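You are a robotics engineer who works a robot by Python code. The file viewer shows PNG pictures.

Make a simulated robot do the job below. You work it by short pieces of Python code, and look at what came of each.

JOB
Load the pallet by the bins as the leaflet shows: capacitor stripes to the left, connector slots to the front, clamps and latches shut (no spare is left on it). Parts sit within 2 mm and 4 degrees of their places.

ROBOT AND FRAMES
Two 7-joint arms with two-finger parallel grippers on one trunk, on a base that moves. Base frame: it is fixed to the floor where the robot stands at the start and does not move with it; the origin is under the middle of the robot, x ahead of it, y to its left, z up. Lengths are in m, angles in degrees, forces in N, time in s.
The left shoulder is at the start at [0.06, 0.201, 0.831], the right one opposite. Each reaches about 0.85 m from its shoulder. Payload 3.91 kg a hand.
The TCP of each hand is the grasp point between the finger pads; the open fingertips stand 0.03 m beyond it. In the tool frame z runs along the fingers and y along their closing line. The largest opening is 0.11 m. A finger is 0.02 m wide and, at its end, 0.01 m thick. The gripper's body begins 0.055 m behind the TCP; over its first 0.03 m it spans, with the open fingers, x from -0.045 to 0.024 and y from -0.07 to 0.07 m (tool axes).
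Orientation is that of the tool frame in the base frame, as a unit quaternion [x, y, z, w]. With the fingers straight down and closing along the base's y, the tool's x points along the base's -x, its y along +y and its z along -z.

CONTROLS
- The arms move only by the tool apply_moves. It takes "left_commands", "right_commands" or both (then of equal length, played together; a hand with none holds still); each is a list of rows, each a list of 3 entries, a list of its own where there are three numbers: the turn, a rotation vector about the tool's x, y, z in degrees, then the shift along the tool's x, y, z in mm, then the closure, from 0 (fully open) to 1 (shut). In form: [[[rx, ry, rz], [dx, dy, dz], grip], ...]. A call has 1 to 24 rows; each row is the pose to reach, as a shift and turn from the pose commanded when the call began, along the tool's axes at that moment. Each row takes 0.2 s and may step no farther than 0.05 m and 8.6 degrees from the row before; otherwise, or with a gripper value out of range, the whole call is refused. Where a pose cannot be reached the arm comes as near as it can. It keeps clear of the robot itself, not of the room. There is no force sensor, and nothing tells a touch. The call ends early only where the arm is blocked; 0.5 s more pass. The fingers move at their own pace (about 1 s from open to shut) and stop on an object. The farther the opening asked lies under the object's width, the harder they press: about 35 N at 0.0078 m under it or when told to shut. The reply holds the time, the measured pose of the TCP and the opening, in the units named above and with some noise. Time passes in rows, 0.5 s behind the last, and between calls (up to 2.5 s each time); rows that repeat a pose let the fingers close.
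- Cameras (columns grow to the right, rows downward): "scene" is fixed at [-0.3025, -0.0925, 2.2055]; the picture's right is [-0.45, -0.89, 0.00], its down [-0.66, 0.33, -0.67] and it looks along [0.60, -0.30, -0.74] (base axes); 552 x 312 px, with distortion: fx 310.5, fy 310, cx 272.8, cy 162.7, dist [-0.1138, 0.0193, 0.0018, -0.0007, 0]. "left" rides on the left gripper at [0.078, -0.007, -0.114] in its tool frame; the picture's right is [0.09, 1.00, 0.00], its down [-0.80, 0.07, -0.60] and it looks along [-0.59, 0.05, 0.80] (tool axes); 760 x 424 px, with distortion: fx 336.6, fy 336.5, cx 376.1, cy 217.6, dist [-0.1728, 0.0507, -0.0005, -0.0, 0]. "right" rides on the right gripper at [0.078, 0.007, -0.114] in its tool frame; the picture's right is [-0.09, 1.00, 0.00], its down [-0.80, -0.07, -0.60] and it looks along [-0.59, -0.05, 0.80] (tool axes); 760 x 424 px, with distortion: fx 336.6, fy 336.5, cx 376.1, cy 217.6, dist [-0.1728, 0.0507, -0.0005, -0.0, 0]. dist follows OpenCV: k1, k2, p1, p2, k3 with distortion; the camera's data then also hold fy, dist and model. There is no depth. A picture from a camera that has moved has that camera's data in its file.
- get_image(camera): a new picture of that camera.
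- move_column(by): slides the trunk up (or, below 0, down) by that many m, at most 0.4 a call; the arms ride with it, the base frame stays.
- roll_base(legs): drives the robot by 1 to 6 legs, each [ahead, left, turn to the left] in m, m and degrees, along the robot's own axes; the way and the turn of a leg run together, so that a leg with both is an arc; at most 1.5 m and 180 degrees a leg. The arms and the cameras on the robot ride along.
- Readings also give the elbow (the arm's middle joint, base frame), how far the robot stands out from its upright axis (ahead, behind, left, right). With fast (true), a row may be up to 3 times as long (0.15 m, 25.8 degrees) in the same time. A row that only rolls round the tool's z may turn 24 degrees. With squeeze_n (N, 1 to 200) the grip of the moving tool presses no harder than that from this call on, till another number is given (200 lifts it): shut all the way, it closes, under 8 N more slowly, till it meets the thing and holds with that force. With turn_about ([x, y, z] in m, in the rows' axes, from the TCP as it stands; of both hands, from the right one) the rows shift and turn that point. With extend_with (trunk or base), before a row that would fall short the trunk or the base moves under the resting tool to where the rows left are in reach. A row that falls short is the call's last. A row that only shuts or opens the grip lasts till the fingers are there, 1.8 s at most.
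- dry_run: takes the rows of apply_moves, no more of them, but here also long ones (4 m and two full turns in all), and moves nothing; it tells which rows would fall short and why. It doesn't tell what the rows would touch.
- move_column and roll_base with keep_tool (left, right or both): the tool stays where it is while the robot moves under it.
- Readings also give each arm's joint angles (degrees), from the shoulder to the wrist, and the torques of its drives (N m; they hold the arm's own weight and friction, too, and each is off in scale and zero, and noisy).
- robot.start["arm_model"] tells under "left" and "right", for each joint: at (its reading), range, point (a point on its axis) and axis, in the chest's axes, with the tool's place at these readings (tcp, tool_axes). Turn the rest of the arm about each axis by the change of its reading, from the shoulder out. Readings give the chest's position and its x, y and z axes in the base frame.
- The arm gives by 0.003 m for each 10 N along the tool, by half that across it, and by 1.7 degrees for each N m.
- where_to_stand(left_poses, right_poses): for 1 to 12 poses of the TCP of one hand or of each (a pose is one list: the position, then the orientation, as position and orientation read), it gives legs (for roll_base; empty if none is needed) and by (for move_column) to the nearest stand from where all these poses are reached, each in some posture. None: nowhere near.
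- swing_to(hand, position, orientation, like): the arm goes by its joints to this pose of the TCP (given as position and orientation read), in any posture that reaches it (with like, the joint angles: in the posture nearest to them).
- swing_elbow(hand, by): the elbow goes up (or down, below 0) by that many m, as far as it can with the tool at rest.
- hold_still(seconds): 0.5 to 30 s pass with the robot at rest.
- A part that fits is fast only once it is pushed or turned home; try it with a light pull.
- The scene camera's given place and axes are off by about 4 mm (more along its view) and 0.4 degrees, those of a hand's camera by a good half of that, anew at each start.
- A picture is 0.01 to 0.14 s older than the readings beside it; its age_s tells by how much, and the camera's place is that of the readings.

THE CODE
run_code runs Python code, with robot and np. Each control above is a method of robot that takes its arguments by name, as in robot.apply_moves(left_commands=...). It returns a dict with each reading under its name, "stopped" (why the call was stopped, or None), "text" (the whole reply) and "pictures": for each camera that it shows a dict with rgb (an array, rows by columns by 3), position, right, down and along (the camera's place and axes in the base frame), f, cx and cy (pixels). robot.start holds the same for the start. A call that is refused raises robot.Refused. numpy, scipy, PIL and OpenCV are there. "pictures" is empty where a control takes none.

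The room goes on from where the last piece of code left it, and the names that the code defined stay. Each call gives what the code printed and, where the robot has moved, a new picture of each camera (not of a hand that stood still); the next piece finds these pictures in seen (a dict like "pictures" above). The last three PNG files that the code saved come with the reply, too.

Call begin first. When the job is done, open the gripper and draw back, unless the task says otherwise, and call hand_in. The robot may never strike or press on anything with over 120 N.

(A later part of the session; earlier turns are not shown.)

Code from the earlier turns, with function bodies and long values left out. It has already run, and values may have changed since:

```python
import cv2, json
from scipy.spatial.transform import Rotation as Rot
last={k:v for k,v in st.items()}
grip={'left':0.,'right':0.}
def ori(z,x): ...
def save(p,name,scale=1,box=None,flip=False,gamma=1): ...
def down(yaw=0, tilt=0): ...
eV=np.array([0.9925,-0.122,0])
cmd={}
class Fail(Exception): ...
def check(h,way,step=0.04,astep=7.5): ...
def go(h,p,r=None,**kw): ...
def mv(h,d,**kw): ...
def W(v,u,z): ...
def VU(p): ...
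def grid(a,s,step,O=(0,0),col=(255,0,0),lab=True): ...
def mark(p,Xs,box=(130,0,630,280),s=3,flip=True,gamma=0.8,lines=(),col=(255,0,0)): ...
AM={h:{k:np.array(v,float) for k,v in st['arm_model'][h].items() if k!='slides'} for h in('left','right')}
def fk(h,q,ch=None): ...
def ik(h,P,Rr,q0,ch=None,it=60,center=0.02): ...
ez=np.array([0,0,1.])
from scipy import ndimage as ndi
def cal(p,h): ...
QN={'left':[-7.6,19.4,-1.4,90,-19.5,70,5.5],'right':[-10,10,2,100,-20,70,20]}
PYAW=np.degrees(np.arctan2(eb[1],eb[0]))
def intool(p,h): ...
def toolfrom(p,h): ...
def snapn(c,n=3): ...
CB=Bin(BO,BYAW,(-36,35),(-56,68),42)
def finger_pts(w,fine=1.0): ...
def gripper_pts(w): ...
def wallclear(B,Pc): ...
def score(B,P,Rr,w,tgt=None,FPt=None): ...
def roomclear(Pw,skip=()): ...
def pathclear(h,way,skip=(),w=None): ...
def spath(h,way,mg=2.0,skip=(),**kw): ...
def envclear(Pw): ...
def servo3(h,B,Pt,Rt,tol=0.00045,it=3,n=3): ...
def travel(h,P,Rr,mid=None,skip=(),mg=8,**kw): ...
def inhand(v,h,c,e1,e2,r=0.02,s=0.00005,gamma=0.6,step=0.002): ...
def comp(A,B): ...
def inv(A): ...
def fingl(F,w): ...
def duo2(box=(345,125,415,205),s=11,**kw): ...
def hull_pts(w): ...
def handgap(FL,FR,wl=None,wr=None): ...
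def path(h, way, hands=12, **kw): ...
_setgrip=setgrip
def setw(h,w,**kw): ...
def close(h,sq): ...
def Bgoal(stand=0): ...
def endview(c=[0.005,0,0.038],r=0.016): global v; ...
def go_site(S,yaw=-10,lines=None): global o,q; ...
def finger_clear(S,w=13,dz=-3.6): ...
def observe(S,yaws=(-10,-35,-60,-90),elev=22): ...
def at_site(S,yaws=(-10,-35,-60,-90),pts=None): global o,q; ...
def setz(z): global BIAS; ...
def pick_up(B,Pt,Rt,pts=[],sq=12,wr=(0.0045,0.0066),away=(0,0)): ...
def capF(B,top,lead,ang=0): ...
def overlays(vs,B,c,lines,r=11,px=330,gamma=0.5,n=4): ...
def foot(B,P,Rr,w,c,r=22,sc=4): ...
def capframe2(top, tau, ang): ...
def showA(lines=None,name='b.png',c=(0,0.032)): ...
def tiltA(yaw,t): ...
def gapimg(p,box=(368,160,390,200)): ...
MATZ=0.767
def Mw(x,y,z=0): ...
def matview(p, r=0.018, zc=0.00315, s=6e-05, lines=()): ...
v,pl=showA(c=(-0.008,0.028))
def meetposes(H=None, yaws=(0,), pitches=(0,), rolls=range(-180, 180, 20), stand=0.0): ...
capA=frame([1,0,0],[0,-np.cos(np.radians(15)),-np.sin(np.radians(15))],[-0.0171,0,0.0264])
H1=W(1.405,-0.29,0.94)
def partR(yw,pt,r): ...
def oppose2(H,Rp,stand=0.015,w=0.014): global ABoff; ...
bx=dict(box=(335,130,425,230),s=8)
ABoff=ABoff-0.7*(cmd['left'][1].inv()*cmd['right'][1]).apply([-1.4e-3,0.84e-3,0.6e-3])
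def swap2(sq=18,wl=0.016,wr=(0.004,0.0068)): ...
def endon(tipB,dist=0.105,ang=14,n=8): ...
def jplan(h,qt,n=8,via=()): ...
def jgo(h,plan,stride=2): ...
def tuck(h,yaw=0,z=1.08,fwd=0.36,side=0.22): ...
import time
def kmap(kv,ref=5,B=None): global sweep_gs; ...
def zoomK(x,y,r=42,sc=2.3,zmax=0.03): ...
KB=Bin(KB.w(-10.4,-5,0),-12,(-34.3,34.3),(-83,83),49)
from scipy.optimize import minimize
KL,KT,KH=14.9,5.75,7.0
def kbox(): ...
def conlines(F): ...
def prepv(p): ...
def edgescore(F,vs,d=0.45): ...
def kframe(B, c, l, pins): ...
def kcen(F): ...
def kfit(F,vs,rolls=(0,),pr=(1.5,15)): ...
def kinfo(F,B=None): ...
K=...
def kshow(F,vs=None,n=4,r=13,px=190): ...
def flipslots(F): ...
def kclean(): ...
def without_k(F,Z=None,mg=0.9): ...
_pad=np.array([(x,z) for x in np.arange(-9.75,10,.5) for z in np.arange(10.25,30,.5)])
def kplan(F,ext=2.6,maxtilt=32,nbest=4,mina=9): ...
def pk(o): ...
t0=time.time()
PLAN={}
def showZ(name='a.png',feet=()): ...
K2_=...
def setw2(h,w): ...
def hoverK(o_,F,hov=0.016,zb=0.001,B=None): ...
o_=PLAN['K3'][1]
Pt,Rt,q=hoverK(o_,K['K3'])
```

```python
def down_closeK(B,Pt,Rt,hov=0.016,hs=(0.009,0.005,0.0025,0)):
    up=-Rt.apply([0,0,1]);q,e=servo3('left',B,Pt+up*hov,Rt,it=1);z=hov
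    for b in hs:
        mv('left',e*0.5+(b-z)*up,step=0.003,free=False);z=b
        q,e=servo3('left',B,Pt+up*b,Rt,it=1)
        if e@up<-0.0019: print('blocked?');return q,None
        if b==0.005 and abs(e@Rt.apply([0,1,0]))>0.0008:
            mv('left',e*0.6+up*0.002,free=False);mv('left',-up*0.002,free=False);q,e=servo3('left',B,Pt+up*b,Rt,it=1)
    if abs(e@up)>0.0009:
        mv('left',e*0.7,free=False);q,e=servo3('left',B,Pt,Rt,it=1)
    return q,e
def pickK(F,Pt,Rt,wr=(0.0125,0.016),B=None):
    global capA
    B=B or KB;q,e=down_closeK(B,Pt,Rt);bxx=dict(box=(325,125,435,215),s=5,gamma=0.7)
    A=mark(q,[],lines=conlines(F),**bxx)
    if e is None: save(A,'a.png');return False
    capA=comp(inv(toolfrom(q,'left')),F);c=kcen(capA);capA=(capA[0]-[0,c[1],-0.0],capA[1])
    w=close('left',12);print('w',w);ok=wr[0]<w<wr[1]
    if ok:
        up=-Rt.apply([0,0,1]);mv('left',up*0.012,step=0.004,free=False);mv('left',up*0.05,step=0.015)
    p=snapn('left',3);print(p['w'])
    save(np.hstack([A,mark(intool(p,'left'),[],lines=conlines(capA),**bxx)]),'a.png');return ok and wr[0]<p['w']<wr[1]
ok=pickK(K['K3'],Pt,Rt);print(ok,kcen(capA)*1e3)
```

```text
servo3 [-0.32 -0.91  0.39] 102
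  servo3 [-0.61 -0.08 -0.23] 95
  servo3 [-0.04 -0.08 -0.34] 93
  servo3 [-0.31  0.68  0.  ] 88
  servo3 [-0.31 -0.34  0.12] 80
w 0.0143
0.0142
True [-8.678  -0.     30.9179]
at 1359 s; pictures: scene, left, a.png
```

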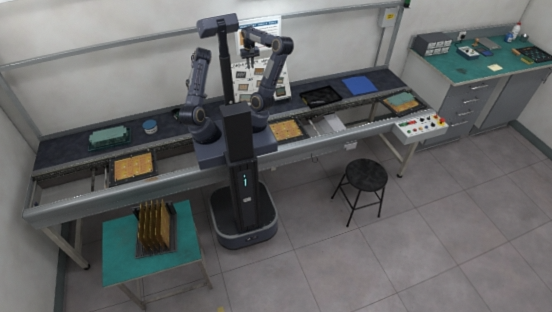

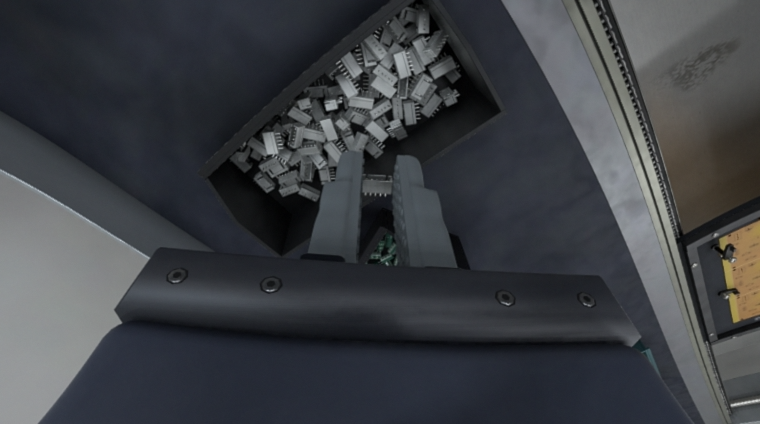

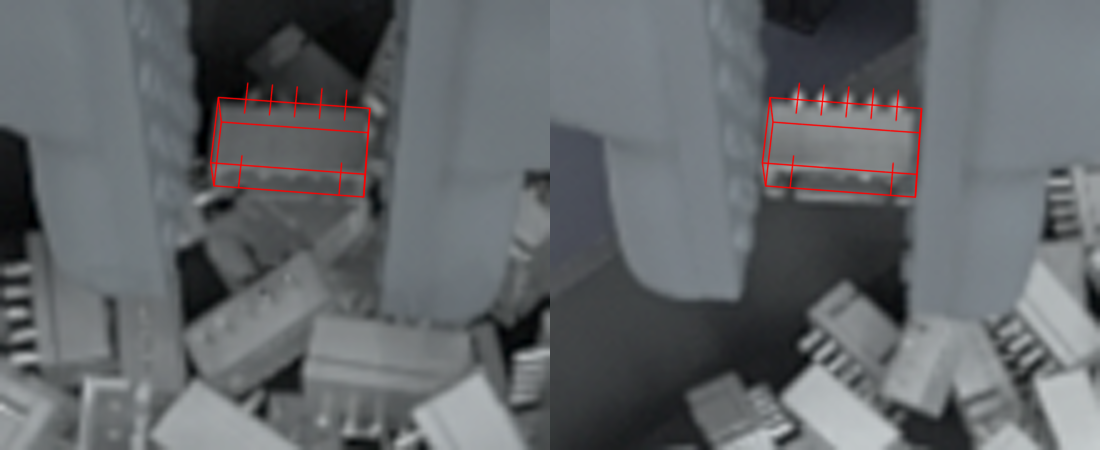

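```python
STG=W(1.475,-0.365,0)
def flatR(yaw=PYAW):
    R0=down(yaw,0);y=(R0*capA[1]).apply([0,1,0]);t=ez*np.sign(y[2]);rv=np.cross(y,t);return Rot.from_rotvec(rv/np.linalg.norm(rv)*np.arccos(np.clip(y@t,-1,1)))*R0
def normal(h):
    q=last[h+'_joint angles']
    return not(abs(q[4])>95 or q[5]<0)
def lay(X=None,dz=0.0):
    X=STG if X is None else X
    mv('left',[0,0,0.05])
    if not normal('left'):
        Pn=W(1.36,-0.2,1.06);go('left',Pn);qt,e,_=ik('left',Pn,down(PYAW,0),np.array(QN['left']));pl_=jplan('left',qt,12);print(min(x[2] for x in pl_),min(x[3] for x in pl_));jgo('left',pl_)
    Rr=flatR();T=np.r_[X[:2],MATZ+KT/2e3+dz];P=T-Rr.apply(kcen(capA))
    travel('left',P+[0,0,0.06],Rr,mid=[*P[:2],0.95]);print(pathclear('left',[(P,Rr)]),last['left_width'])
    path('left',[(P+[0,0,0.006],Rr)],step=0.015);path('left',[(P,Rr)],step=0.002,free=False)
    setw('left',0.022,squeeze_n=30);mv('left',[0,0,0.012],step=0.004,free=False)
    return T
def matlook(T,yaw=PYAW):
    Rv=down(yaw,0);setw('left',0.04);go('left',T+[0,0,0.048],Rv)
    return cal(snapn('left',5),'left')
T=lay();Fm=comp(comp((cmd['left'][0]-[0,0,0.012],cmd['left'][1]),capA),(np.zeros(3),Rot.identity()))
p=matlook(T)
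def kfit2(F,p,flat=True):
    # part flat on the mat: x, y and yaw only
    prepv(p);c0=kcen(F);c0=np.r_[c0[:2],MATZ+KT/2e3];R0=F[1];y=R0.apply([0,1,0]);R0=ori(R0.apply([0,0,1])*[1,1,0],np.cross(ez*np.sign(y[2]),R0.apply([0,0,1])))
    def mk(x):
        R=Rot.from_euler('z',x[2]*0.1)*R0;return c0+np.r_[x[:2],0]*1e-3-R.apply([0,0,KH/2e3]),R
    x=max([np.array([a,b,c]) for a in np.arange(-4,4.1,1) for b in np.arange(-4,4.1,1) for c in(-1.5,0,1.5)],key=lambda x:edgescore(mk(x),[p],0.9))
    for d in(0.9,0.45): x=minimize(lambda x:-edgescore(mk(x),[p],d),x,method='Nelder-Mead',options=dict(initial_simplex=x+np.vstack([np.zeros(3),np.eye(3)*d]),xatol=0.02,fatol=2e-4)).x
    print('fit',x.round(2),round(edgescore(mk(x),[p]),2));return mk(x)
Fm=kfit2(Fm,p)
save(mark(p,[],box=(340,110,420,180),s=10,gamma=0.8,lines=conlines(Fm)),'a.png')
```

```text
149 210
[-73.1, 32.5, -71.2, 126.1, -138.3, -35.6, -118.0]
[-61.2, 27.5, -56.3, 126.2, -116.0, -17.5, -87.8]
refused 5 it found no way there; nothing moved
[-55.5, 24.9, -48.9, 126.6, -102.4, -8.1, -74.7]
refused 6 it found no way there; nothing moved
[-47.7, 22.2, -39.4, 126.3, -86.1, 1.3, -64.9]
refused 7 it found no way there; nothing moved
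[-44.7, 20.6, -35.0, 126.3, -80.7, 9.5, -43.1]
[-34.9, 15.9, -22.5, 126.5, -58.0, 26.4, -12.3]
[-24.9, 11.3, -9.2, 126.3, -35.0, 44.7, 18.0]
[-16.5, 8.7, 0.5, 126.6, -24.2, 53.3, 33.3]
{'wall': np.float64(157.1892263759658), 'jar': np.float64(386.2793547797657), 'leaflet': np.float64(60.79677233919506), 'table': np.float64(4.610119359674925), 'CB': np.float64(134.50640286693312), 'KB': np.float64(61.699774274434944)} 0.0142
fit [2.45 1.64 0.11] 0.97
at 1379 s; pictures: scene, left, a.png
```

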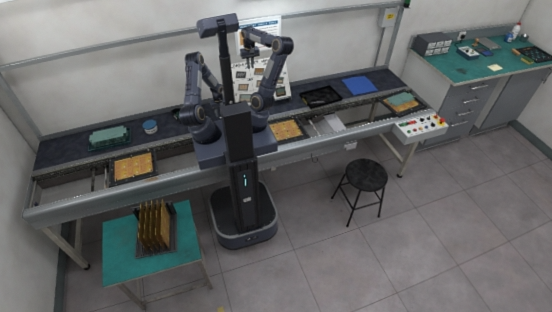

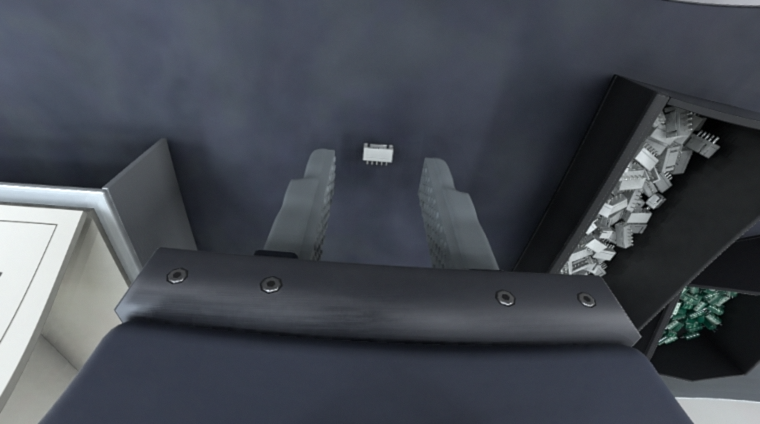

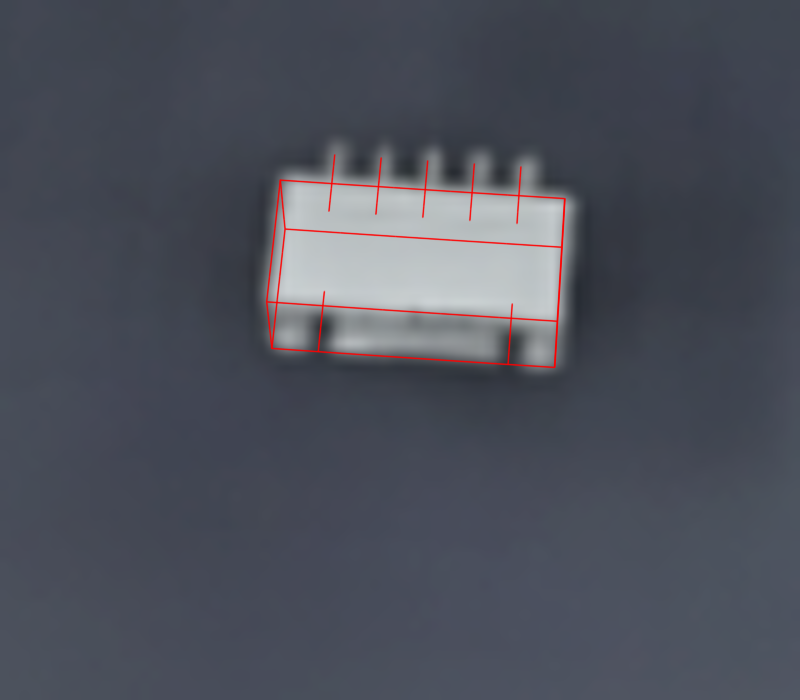

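```python
ZT=0.02955
def fit_tool(F,p,free=(0,1),rng=2.0):
    # F in the tool frame, flat: fit shifts along the given axes and the turn about z
    pt=prepv(intool({k:v for k,v in p.items() if k not in('lg','okm')},p['h']));c0=kcen(F);R0=F[1]
    def mk(x):
        R=Rot.from_euler('z',x[2]*0.1)*R0;d=np.zeros(3);d[list(free)]=x[:2];return c0+d*1e-3-R.apply([0,0,KH/2e3]),R
    g=np.arange(-rng,rng+.1,0.5);x=max([np.array([a,b,0]) for a in g for b in g],key=lambda x:edgescore(mk(x),[pt],0.6))
    x=minimize(lambda x:-edgescore(mk(x),[pt],0.45),x,method='Nelder-Mead',options=dict(initial_simplex=x+np.vstack([np.zeros(3),np.eye(3)*.4]),xatol=0.02,fatol=2e-4)).x
    return mk(x),x,edgescore(mk(x),[pt])
def regrasp(Fm,p,side=+1,top=13.7,tol=0.55):
    global capA
    zt=-Fm[1].apply([0,0,1]);Rr=ori(-ez,zt*side);dP=cmd['left'][0]-toolfrom(p,'left')[0];dP[2]=0
    P=Fm[0]-Rr.apply([side*top*1e-3,0,0]);P[2]=MATZ+ZT-0.0003;P=P+dP
    FA0=(np.array([side*top*1e-3,0,ZT-KT/2e3]),Rr.inv()*Fm[1])
    travel('left',P+[0,0,0.02],Rr);setw2('left',0.021)
    for i in range(5):
        path('left',[(P+[0,0,0.003],Rr),(P,Rr)],step=0.004,free=False);pl=snapn('left',4);F,x,s=fit_tool(FA0,pl);print('off',x.round(2),round(s,2))
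        if abs(x[0])<tol and abs(x[1])<1.3: break
        P=P+Rr.apply([x[0]*0.7e-3,x[1]*0.7e-3,0])
    A=mark(intool(pl,'left'),[],box=(345,125,415,215),s=6,gamma=0.8,lines=conlines(F))
    w=close('left',12);mv('left',[0,0,0.006],step=0.003,free=False);mv('left',[0,0,0.04],step=0.02)
    pl=snapn('left',5);F,x,s=fit_tool((FA0[0]+[x[0]*1e-3,0,0],FA0[1]),pl,rng=1);print('w',w,pl['w'],'held',x.round(2),round(s,2));capA=(np.array([F[0][0],0,F[0][2]]),FA0[1])
    save(np.hstack([A,mark(intool(pl,'left'),[],box=(345,125,415,215),s=6,gamma=0.8,lines=conlines(capA))]),'a.png');print(capA[0]*1e3)
regrasp(Fm,p)
```

```text
off [ 0.28 -0.76  0.13] 0.97
w 0.0142 0.0142 held [-0.04 -0.45 -0.15] 0.94
[13.9475  0.     26.675 ]
at 1386 s; pictures: scene, left, a.png
```

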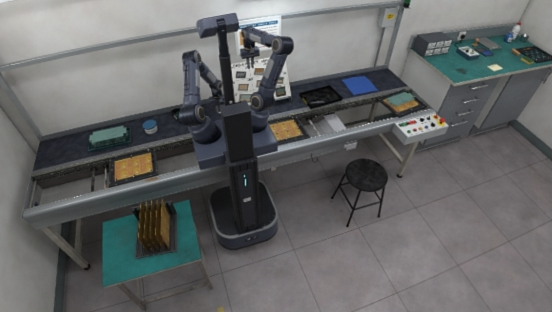

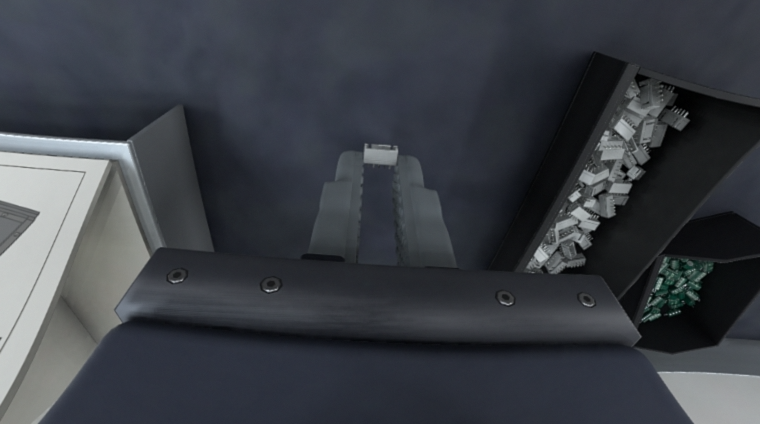

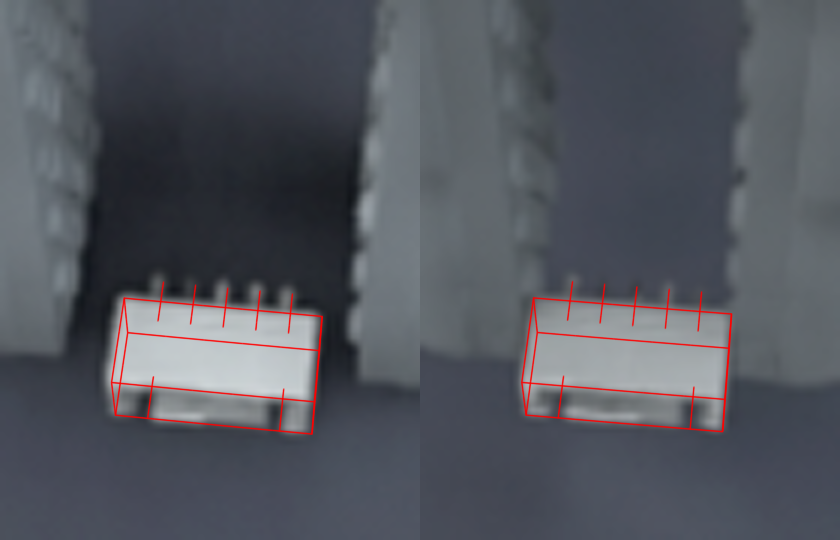

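```python
capB=(np.array([0.0086,0,0.0257]),Rot.identity())
mv('left',[0,0,0.08])
def meetposes(H,yaws=(0,),pitches=(0,),rolls=range(-180,180,20)):
    out=[]
    for yw in yaws:
      for pt in pitches:
        for r in rolls:
            Rp=partR(yw,pt,r);FA=comp((H,Rp),inv(capA));FB=comp((H,Rp),inv(capB));m=[]
            if FA[1].apply([0,0,1])[2]>-0.3: continue
            for h,F in(('left',FA),('right',FB)):
                c=envclear(F[0]+F[1].apply(hull_pts(16)));lo,hi=AM[h]['range'].T;best=None
                for s in([0,60,10,100,0,50,0],[40,75,30,112,50,50,-60],[0,60,0,100,-50,60,-60],[10,65,0,110,70,60,90]):
                    q,e,_=ik(h,*F,np.array(s,float))
                    if e<0.001 and q[5]>10:
                        mg=round(np.minimum(q-lo,hi-q).min())
                        if best is None or mg>best[0]: best=(mg,np.round(q).astype(int).tolist())
                m.append((round(c),best))
            if m[0][1] and m[1][1]: out.append((yw,pt,r,m))
    return out
for o_ in meetposes(H1,yaws=(0,-15),pitches=(0,25),rolls=range(-180,180,20)): print(o_)
```

```text
(0, 0, -160, [(41, (3, [-12, 74, -8, 65, 5, 112, 106])), (19, (17, [57, 101, 58, 113, -20, 24, -124]))])
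(0, 0, -140, [(76, (24, [-19, 62, -14, 80, 5, 91, 104])), (16, (34, [11, 70, 8, 113, 82, 62, 138]))])
(0, 0, -120, [(127, (46, [-29, 51, -20, 96, 4, 69, 103])), (16, (39, [15, 71, 12, 113, 80, 58, 118]))])
(0, 0, -100, [(151, (40, [-46, 44, -36, 112, 11, 46, 99])), (16, (39, [17, 72, 13, 113, 78, 57, 98]))])
(0, 0, -80, [(164, (25, [-64, 44, -49, 127, 25, 21, 89])), (22, (39, [19, 73, 16, 113, 76, 54, 79]))])
(0, 0, -60, [(181, (11, [-85, 64, -65, 141, 120, 23, 11])), (40, (39, [20, 73, 16, 113, 75, 53, 59]))])
(0, 0, -40, [(199, (3, [-38, 51, -3, 149, -138, 65, -97])), (45, (40, [23, 74, 19, 112, 73, 51, 41]))])
(0, 0, -20, [(206, (4, [-71, 83, -21, 148, -131, 78, -56])), (43, (41, [28, 76, 24, 111, 68, 46, 23]))])
(0, 25, -140, [(60, (15, [-35, 71, -32, 75, 8, 100, 115])), (18, (30, [20, 88, 13, 100, 71, 80, 137]))])
(0, 25, -120, [(73, (35, [-48, 64, -37, 89, 5, 80, 115])), (20, (29, [23, 89, 16, 100, 68, 77, 118]))])
(0, 25, -100, [(105, (49, [-65, 62, -49, 103, 8, 60, 112])), (21, (28, [25, 90, 18, 99, 66, 75, 99]))])
(0, 25, -80, [(120, (35, [-84, 69, -61, 117, 21, 40, 104])), (17, (27, [26, 91, 19, 99, 65, 74, 79]))])
(0, 25, -60, [(145, (22, [-97, 77, -63, 130, 40, 18, 94])), (16, (26, [26, 92, 19, 98, 65, 74, 59]))])
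(0, 25, -40, [(173, (12, [-61, 57, -12, 140, -106, 56, -122])), (18, (26, [26, 92, 19, 98, 65, 73, 40]))])
(0, 25, -20, [(196, (9, [-74, 80, -18, 143, -116, 71, -90])), (15, (25, [26, 93, 20, 97, 64, 73, 20]))])
(-15, 0, -140, [(79, (21, [-25, 65, -16, 77, -1, 94, 95])), (31, (29, [28, 77, 24, 123, 98, 48, 113]))])
(-15, 0, -120, [(130, (43, [-37, 55, -28, 94, 5, 72, 90])), (31, (29, [27, 77, 22, 123, 99, 49, 93]))])
(-15, 0, -100, [(151, (41, [-45, 45, -33, 111, 6, 47, 90])), (36, (29, [30, 78, 24, 123, 98, 47, 72]))])
(-15, 0, -80, [(176, (25, [-57, 40, -42, 127, 17, 20, 80])), (52, (29, [26, 77, 21, 123, 99, 51, 53]))])
(-15, 0, -60, [(200, (10, [-78, 60, -66, 142, 123, 32, -14])), (68, (30, [29, 79, 23, 122, 97, 48, 32]))])
(-15, 25, -140, [(45, (17, [-39, 73, -30, 75, 0, 98, 108])), (45, (26, [28, 92, 18, 108, 79, 74, 119]))])
(-15, 25, -120, [(92, (38, [-54, 66, -39, 90, 2, 77, 105])), (27, (25, [29, 93, 19, 108, 78, 72, 99]))])
(-15, 25, -100, [(112, (46, [-68, 61, -48, 106, 4, 54, 104])), (20, (24, [30, 94, 19, 107, 78, 72, 79]))])
(-15, 25, -80, [(143, (30, [-85, 65, -59, 122, 19, 30, 93])), (20, (24, [29, 94, 19, 107, 78, 72, 59]))])
(-15, 25, -60, [(177, (15, [-55, 44, -16, 137, -97, 38, -157])), (31, (23, [30, 95, 19, 106, 77, 71, 40]))])
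(-15, 25, -40, [(197, (5, [-54, 56, -13, 147, -132, 62, -116])), (51, (23, [29, 95, 19, 105, 77, 72, 20]))])
(-15, 25, -20, [(199, (2, [-73, 90, -27, 150, -139, 83, -73])), (63, (23, [30, 95, 19, 105, 77, 72, 1]))])
at 1387 s; pictures: scene, left
```

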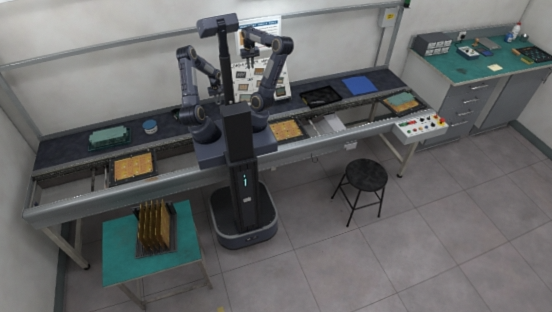

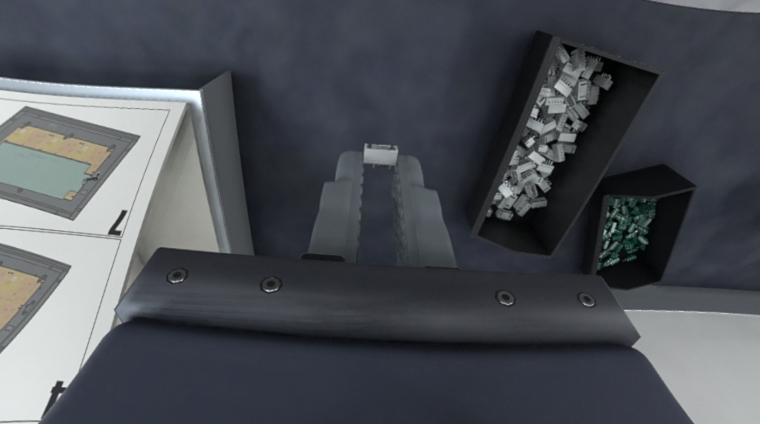

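```python
oppose2(H1,partR(-15,0,-90),w=0.013)
bx=dict(box=(325,95,435,205),s=7)
pics=duo2(partlines=conlines,**bx);print(last['left_joint angles'],last['right_joint angles'])
```

```text
Traceback (most recent call last):
  File "code181", line 1, in <module>
    oppose2(H1,partR(-15,0,-90),w=0.013)
    ~~~~~~~^^^^^^^^^^^^^^^^^^^^^^^^^^^^^
  File "code159", line 8, in oppose2
    P,Rr=Bgoal(0.06);travel('right',P,Rr,mid=P+0.03*ea+[0,0,0.06]-0.04*eb)
                     ~~~~~~^^^^^^^^^^^^^^^^^^^^^^^^^^^^^^^^^^^^^^^^^^^^^^^
  File "code80", line 15, in travel
    raise Fail(errs)
Fail: ['right hand would fall short: row 13, 14, 15, 16, 17, 18, 19, 20, 21, 22, 23, 24 (row 13: joint 4 at its end (1', 'right hand would fall short: row 22, 23, 24 (row 22: joint 4 at its end (1 is at the shoulder); short by 0.003', 'right hand would fall short: row 14, 15, 16, 17, 18, 19, 20, 21, 22, 23, 24 (row 14: joint 4 at its end (1 is ', 'right hand would fall short: row 22, 23, 24 (row 22: joint 4 at its end (1 is at the shoulder); short by 0.002', 'right hand would fall short: row 19, 20, 21, 22 (row 19: joint 4, 5 at its end (1 is at the shoulder); short b', 'right hand would fall short: row 17 (row 17: the arm would meet the other arm; short by 0.0 m and 306.0 degree']
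at 1389 s; pictures: scene, left
```

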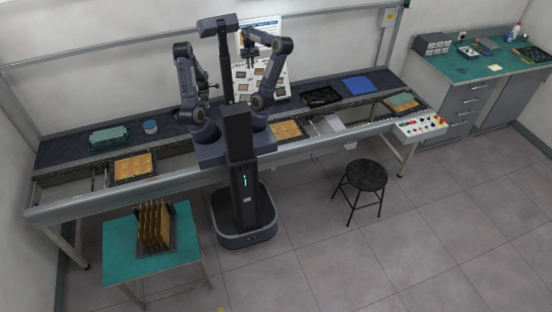

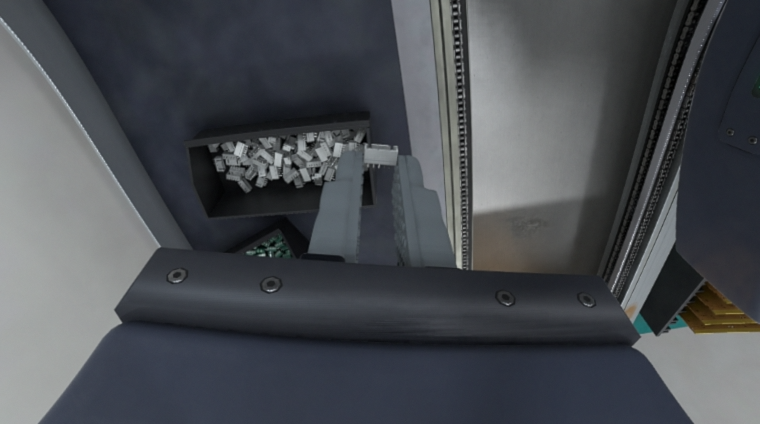

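```python
def jway(h,F,seeds,n=12,vias=((),),mg=20,gap=25):
    lo,hi=AM[h]['range'].T;errs=[]
    for s in seeds:
        qt,e,_=ik(h,*F,np.array(s,float))
        if e>0.001: errs.append('ik');continue
        for via in vias:
            pl_=jplan2(h,qt,n,via);c=min(x[2] for x in pl_);g=min(x[3] for x in pl_)
            if c<mg or g<gap: errs.append((c,g));continue
            way=[x[1] for x in pl_[:-1]]+[F];t=check(h,way)
            if 'every row' in t: path(h,way,chk=False);return
            errs.append(t[:100])
    raise Fail(errs)
def jplan2(h,qt,n=8,via=()):
    qs=[np.array(last[h+'_joint angles'],float)]+[np.array(v,float) for v in via]+[np.array(qt,float)];out=[];w=max(6,110*(1-grip[h]));o='left' if h=='right' else 'right'
    for a,b in zip(qs[:-1],qs[1:]):
        for t in np.linspace(0,1,n+1)[1:]:
            q=a+(b-a)*t;p,R,pts,_=fk(h,q);F=(p,Rot.from_matrix(R))
            out.append((q,F,round(min(roomclear(p+F[1].apply(hull_pts(w))).values())),round(handgap(*((F,cmd[o]) if h=='left' else (cmd[o],F))))))
    return out
print(last['right_joint angles'])
qt,e,_=ik('right',*Bgoal(0.05),np.array([28,77,22,123,98,49,62.]));print(qt,e)
for q,F,c,g in jplan2('right',qt,10): print(q.round(),VU(F[0]).round(2),c,g)
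```

```text
[-28.5, 0.1, -13.3, 103.3, -19.8, 82.4, 18.9]
[ 35.0093  73.0206  18.7752 125.8158  87.9744  50.3662  67.2586] 1.578815498361157e-05
[-22.   7. -10. 106.  -9.  79.  24.] [ 1.38 -0.54  1.16] 161 143
[-16.  15.  -7. 108.   2.  76.  29.] [ 1.38 -0.51  1.12] 147 105
[ -9.  22.  -4. 110.  13.  73.  33.] [ 1.37 -0.48  1.08] 136 70
[ -3.  29.  -0. 112.  23.  70.  38.] [ 1.36 -0.44  1.05] 117 47
[  3.  37.   3. 115.  34.  66.  43.] [ 1.35 -0.42  1.03] 105 41
[ 10.  44.   6. 117.  45.  63.  48.] [ 1.36 -0.4   1.01] 87 52
[ 16.  51.   9. 119.  56.  60.  53.] [ 1.36 -0.38  1.  ] 75 58
[ 22.  58.  12. 121.  66.  57.  58.] [ 1.37 -0.37  0.98] 69 56
[ 29.  66.  16. 124.  77.  54.  62.] [ 1.37 -0.36  0.96] 67 53
[ 35.  73.  19. 126.  88.  50.  67.] [ 1.38 -0.36  0.94] 44 50
at 1389 s; pictures: none, as the robot has not moved
```

```python
BSEED=[[28,77,22,123,98,49,62],[35,72,22,112,58,52,-60]]
jway('right',Bgoal(0.05),BSEED)
path('right',[Bgoal(0.015)],hands=5,step=0.015)
bx=dict(box=(325,95,435,205),s=7)
pics=duo2(partlines=conlines,**bx);print(last['left_joint angles'],last['right_joint angles'])
```

```text
Traceback (most recent call last):
  File "code183", line 2, in <module>
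    jway('right',Bgoal(0.05),BSEED)
    ~~~~^^^^^^^^^^^^^^^^^^^^^^^^^^^
  File "code182", line 12, in jway
    raise Fail(errs)
Fail: ['right hand would fall short: row 23 (row 23: the arm would meet the other arm; short by 0.007 m and ', 'right hand would fall short: row 23 (row 23: the arm would meet the other arm; short by 0.007 m and ']
at 1389 s; pictures: scene
```

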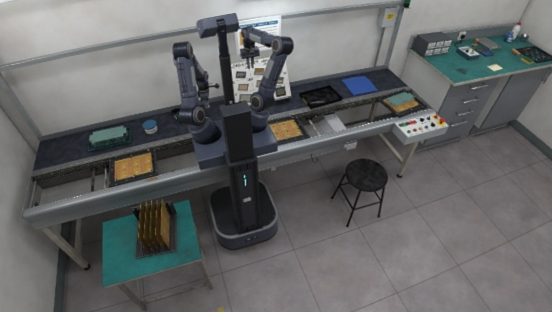

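```python
print(last['left_joint angles'],VU(np.array(last['left_elbow'])),VU(np.array(last['chest position'])))
print(np.array([VU(x) for x in fk('left',last['left_joint angles'])[2]]).round(2))
print(np.array([VU(x) for x in fk('right',qt)[2]]).round(2))
pl_=jplan2('right',qt,12)
print(check('right',[x[1] for x in pl_]))
print(check('right',[x[1] for x in pl_]+[Bgoal(0)]))
```

```text
[-39.7, 36.8, -23.0, 119.2, -9.3, 33.6, 103.5] [ 1.2566 -0.1915  1.4312] [ 1.0389 -0.3612  1.1328]
[[ 1.1  -0.22  0.98]
 [ 1.1  -0.16  1.13]
 [ 1.15 -0.17  1.22]
 [ 1.26 -0.19  1.43]
 [ 1.3  -0.22  1.35]
 [ 1.41 -0.28  1.17]
 [ 1.41 -0.28  1.1 ]]
[[ 1.1  -0.51  0.98]
 [ 1.09 -0.56  1.13]
 [ 1.17 -0.63  1.14]
 [ 1.36 -0.78  1.16]
 [ 1.35 -0.71  1.09]
 [ 1.32 -0.56  0.94]
 [ 1.34 -0.49  0.94]]
right hand would fall short: row 23 (row 23: the arm would meet the other arm; short by 0.007 m and 214.0 degrees; another posture of the arm reaches the last pose; with extend_with the robot looks for a place from which the rows are in reach)
right hand would fall short: row 22 (row 22: the arm would meet the other arm; short by 0.003 m and 215.0 degrees; another posture of the arm reaches the last pose; with extend_with the robot looks for a place from which the rows are in reach)
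at 1389 s; pictures: scene
```

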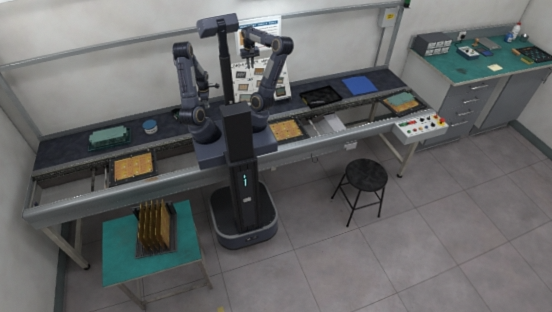

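```python
def jway(h,F,seeds,n=12,vias=((),),mg=20,gap=25):
    errs=[]
    for s in seeds:
        qt,e,_=ik(h,*F,np.array(s,float))
        if e>0.001: errs.append('ik');continue
        for via in vias:
            pl_=jplan2(h,qt,n,via);c=min(x[2] for x in pl_);g=min(x[3] for x in pl_)
            if c<mg or g<min(gap,handgap(cmd['left'],cmd['right'])-1): errs.append((c,g));continue
            way=[x[1] for x in pl_[:-1]]+[F];k=len(way)//2;t=check(h,way[:k])
            if 'every row' in t: path(h,way[:k],chk=False);path(h,way[k:]);return
            errs.append(t[:100])
    raise Fail(errs)
jway('right',Bgoal(0.05),BSEED)
path('right',[Bgoal(0.015)],hands=5,step=0.015)
bx=dict(box=(325,95,435,205),s=7)
pics=duo2(partlines=conlines,**bx);print(last['left_joint angles'],last['right_joint angles'])
```

```text
[-39.8, 36.8, -23.0, 119.3, -9.3, 33.4, 103.5] [6.4, 72.3, -0.2, 123.9, 104.2, 74.2, 68.1]
at 1397 s; pictures: scene, right, a.png
```

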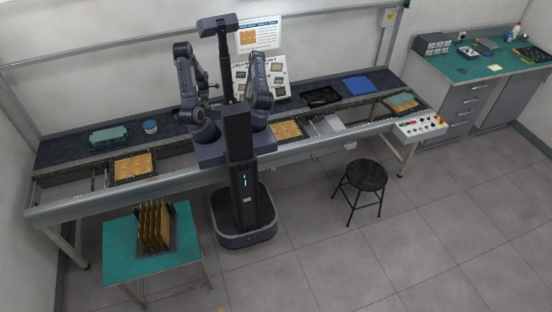

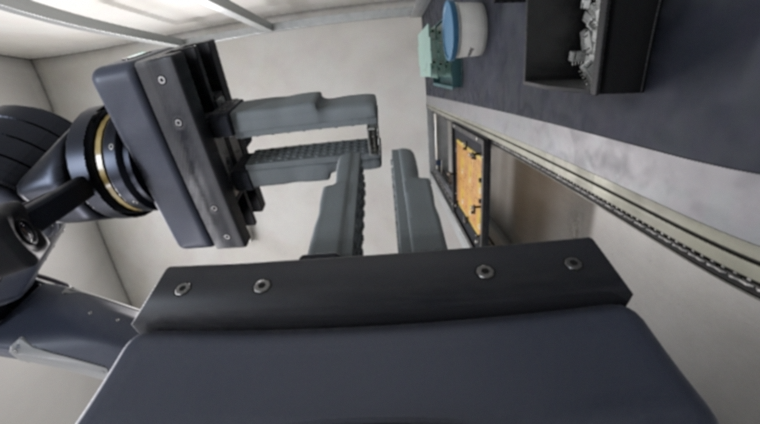

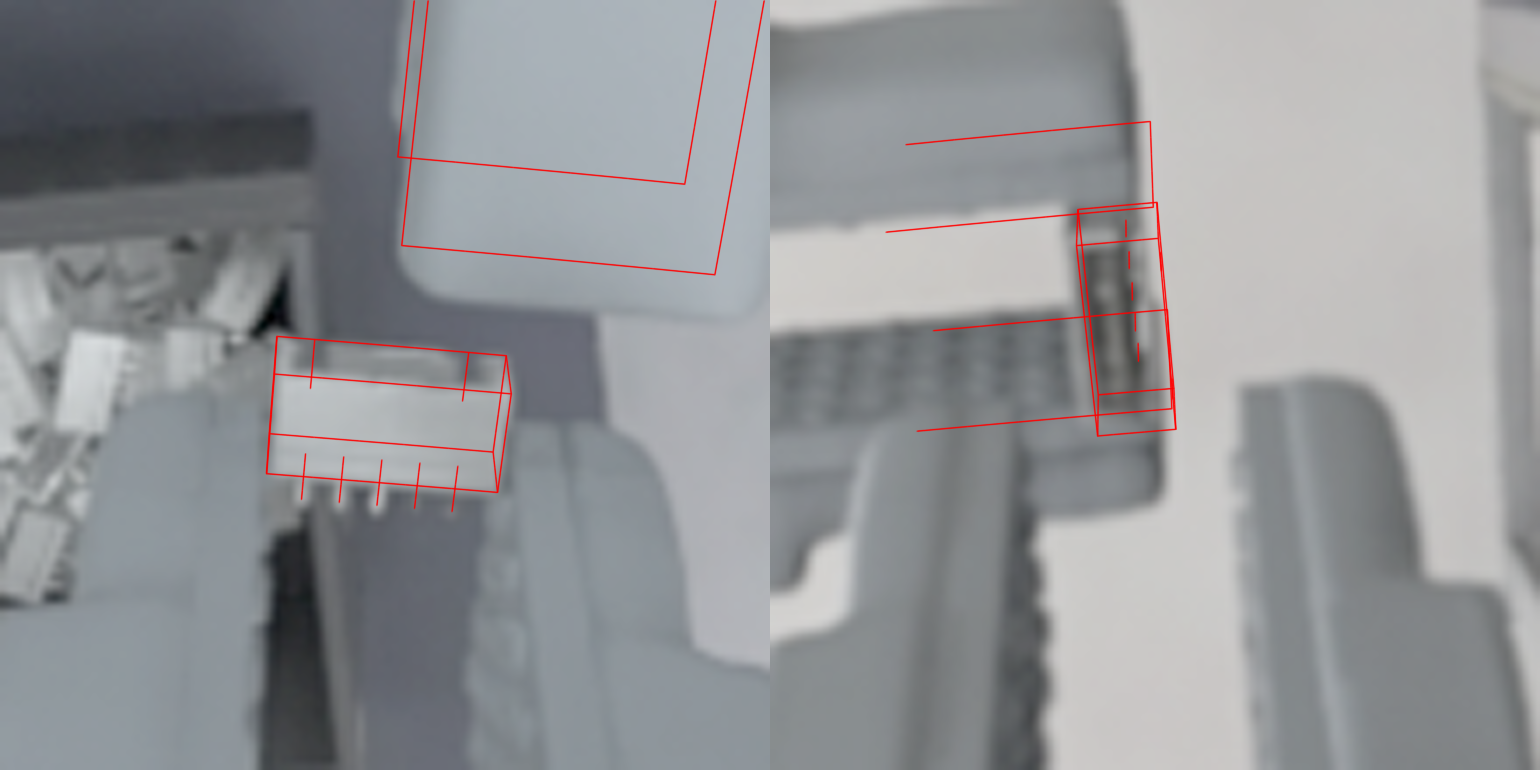

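```python
def shiftB(d):
    global ABoff
    ABoff=ABoff-(cmd['left'][1].inv()*cmd['right'][1]).apply(np.array(d)*1e-3)
def fingl(F,w):
    L=[]
    for s in(1,-1):
        y=s*(w/2+.0005);L.append(F[0]+F[1].apply([(.0101,y,0.01),(.0101,y,.0295),(-.0101,y,.0295),(-.0101,y,0.01)]))
    return L
shiftB([0.9,-0.85,0])
path('right',[Bgoal(0.004)],hands=None,step=0.004,free=False,chk=False);path('right',[Bgoal(0.0)],hands=None,step=0.002,free=False,chk=False)
bx=dict(box=(340,110,420,200),s=8)
pics=duo2(partlines=conlines,**bx)
print(fit_tool(capB,pics[1])[1:])
```

```text
(array([-2.3734,  0.2744,  0.1395]), np.float64(0.7021816571553549))
at 1399 s; pictures: scene, right, a.png
```

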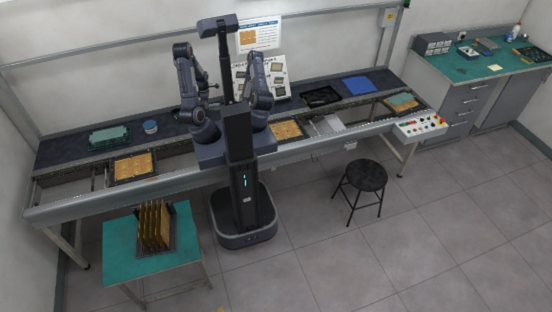

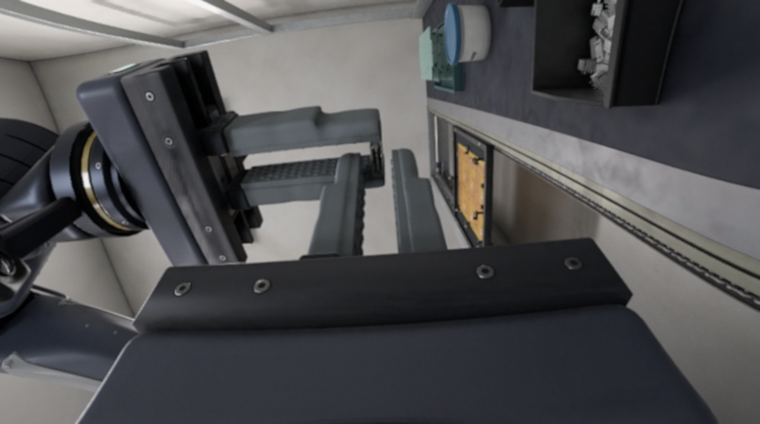

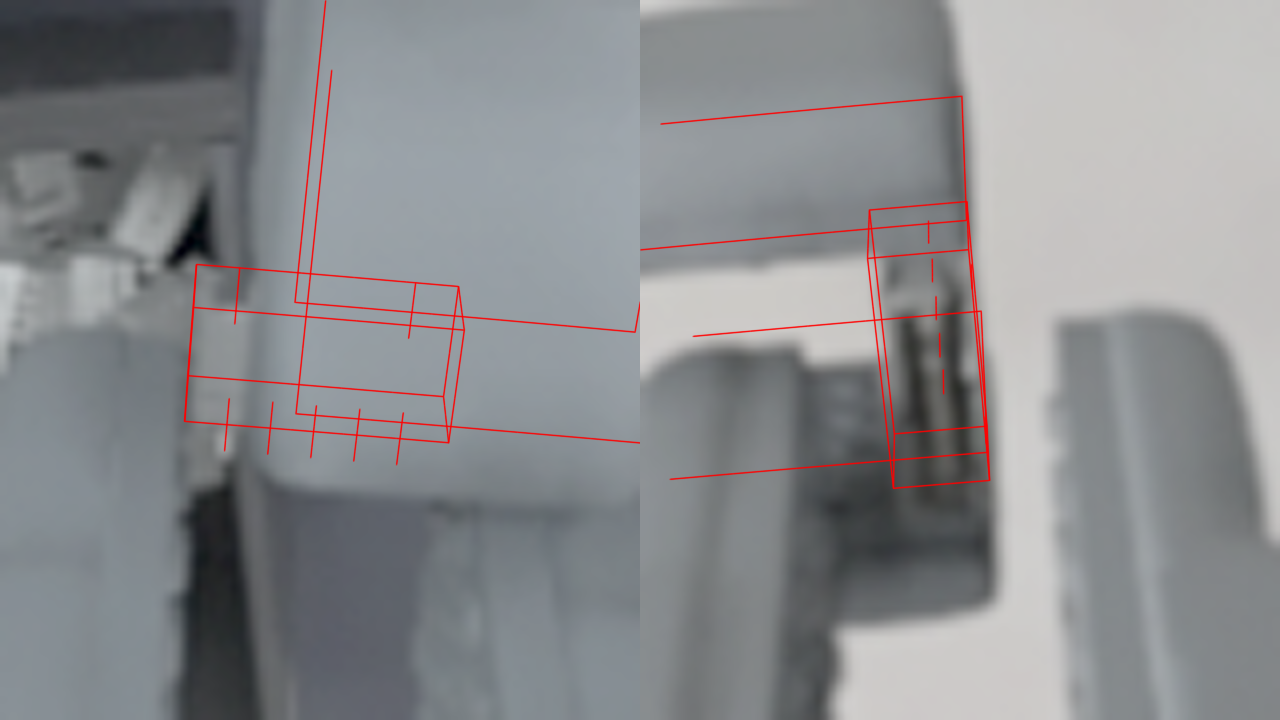

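```python
def centreK(n=6,deep=0.5):
    for i in range(n):
        F,x,s=fit_tool(capB,snapn('right',4),rng=3);print('off',x.round(2),round(s,2))
        if -0.4<x[0]<0.8 and abs(x[1])<0.5 and i>0 or i==n-1 or s<0.45: return x,s
        shiftB([(x[0]-0.2)*(0.85 if i==0 else 0.55),x[1]*0.55,0]);path('right',[Bgoal(0.003),Bgoal(-deep*1e-3)],hands=None,step=0.002,free=False,chk=False)
x,s=centreK();pics=duo2(partlines=conlines,**bx)
```

```text
off [-3.25  0.17  0.08] 0.72
off [-2.    0.7  -0.03] 0.76
off [-1.1  -0.23  0.12] 0.72
off [2.66 0.48 0.34] 0.73
off [ 1.05 -0.05  0.06] 0.74
off [ 0.4  -0.14  0.12] 0.7
at 1405 s; pictures: scene, right, a.png
```

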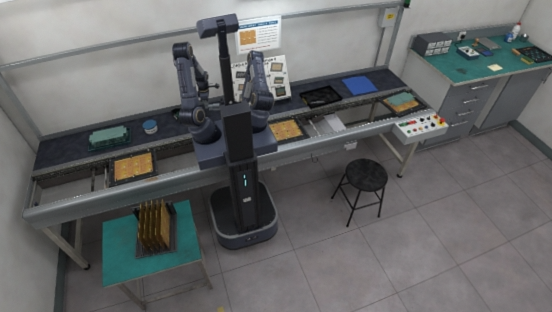

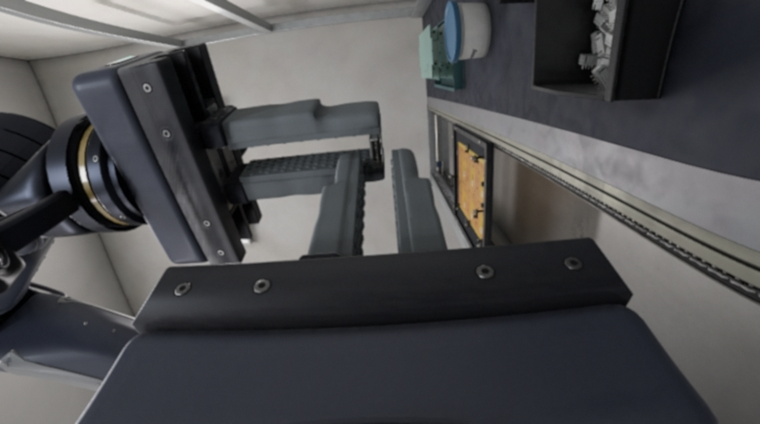

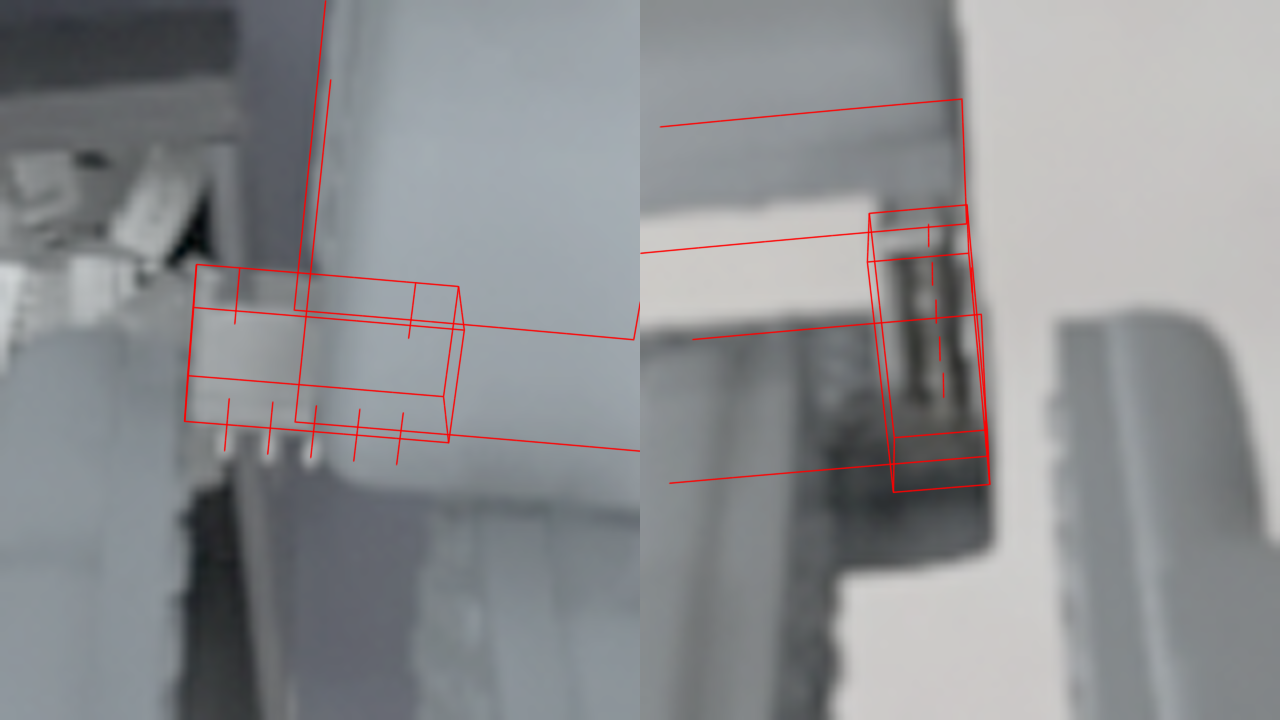

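```python
def swapK():
    w=close('right',18);print('right',w)
    if not 0.004<w<0.0062: print('not holding');return False
    z=cmd['right'][1].apply([0,0,1]);setw('left',0.021,squeeze_n=30)
    mv('left',0.012*z,step=0.004,free=False,chk=False,hands=None);mv('left',0.045*z,step=0.02,hands=None)
    print(last['right_width']);return True
def endviewK():
    global v,pr_
    c=[0.008,0,0.033];pr_=snapn('right',5);v=endon(c)
    A=inhand(v,'right',[0.004,0,0.033],[1,0,0],[0,-1,0],r=0.018,s=0.018/320,gamma=0.8)
    Bq=inhand(v,'right',[0.0095,0,0.033],[1,0,0],[0,-1,0],r=0.0096,s=0.0096/320,gamma=0.9,step=0.001)
    save(np.hstack([A,Bq]),'a.png')
if swapK(): endviewK()
```

```text
right 0.0048
0.0048
at 1415 s; pictures: scene, right, left, a.png
```

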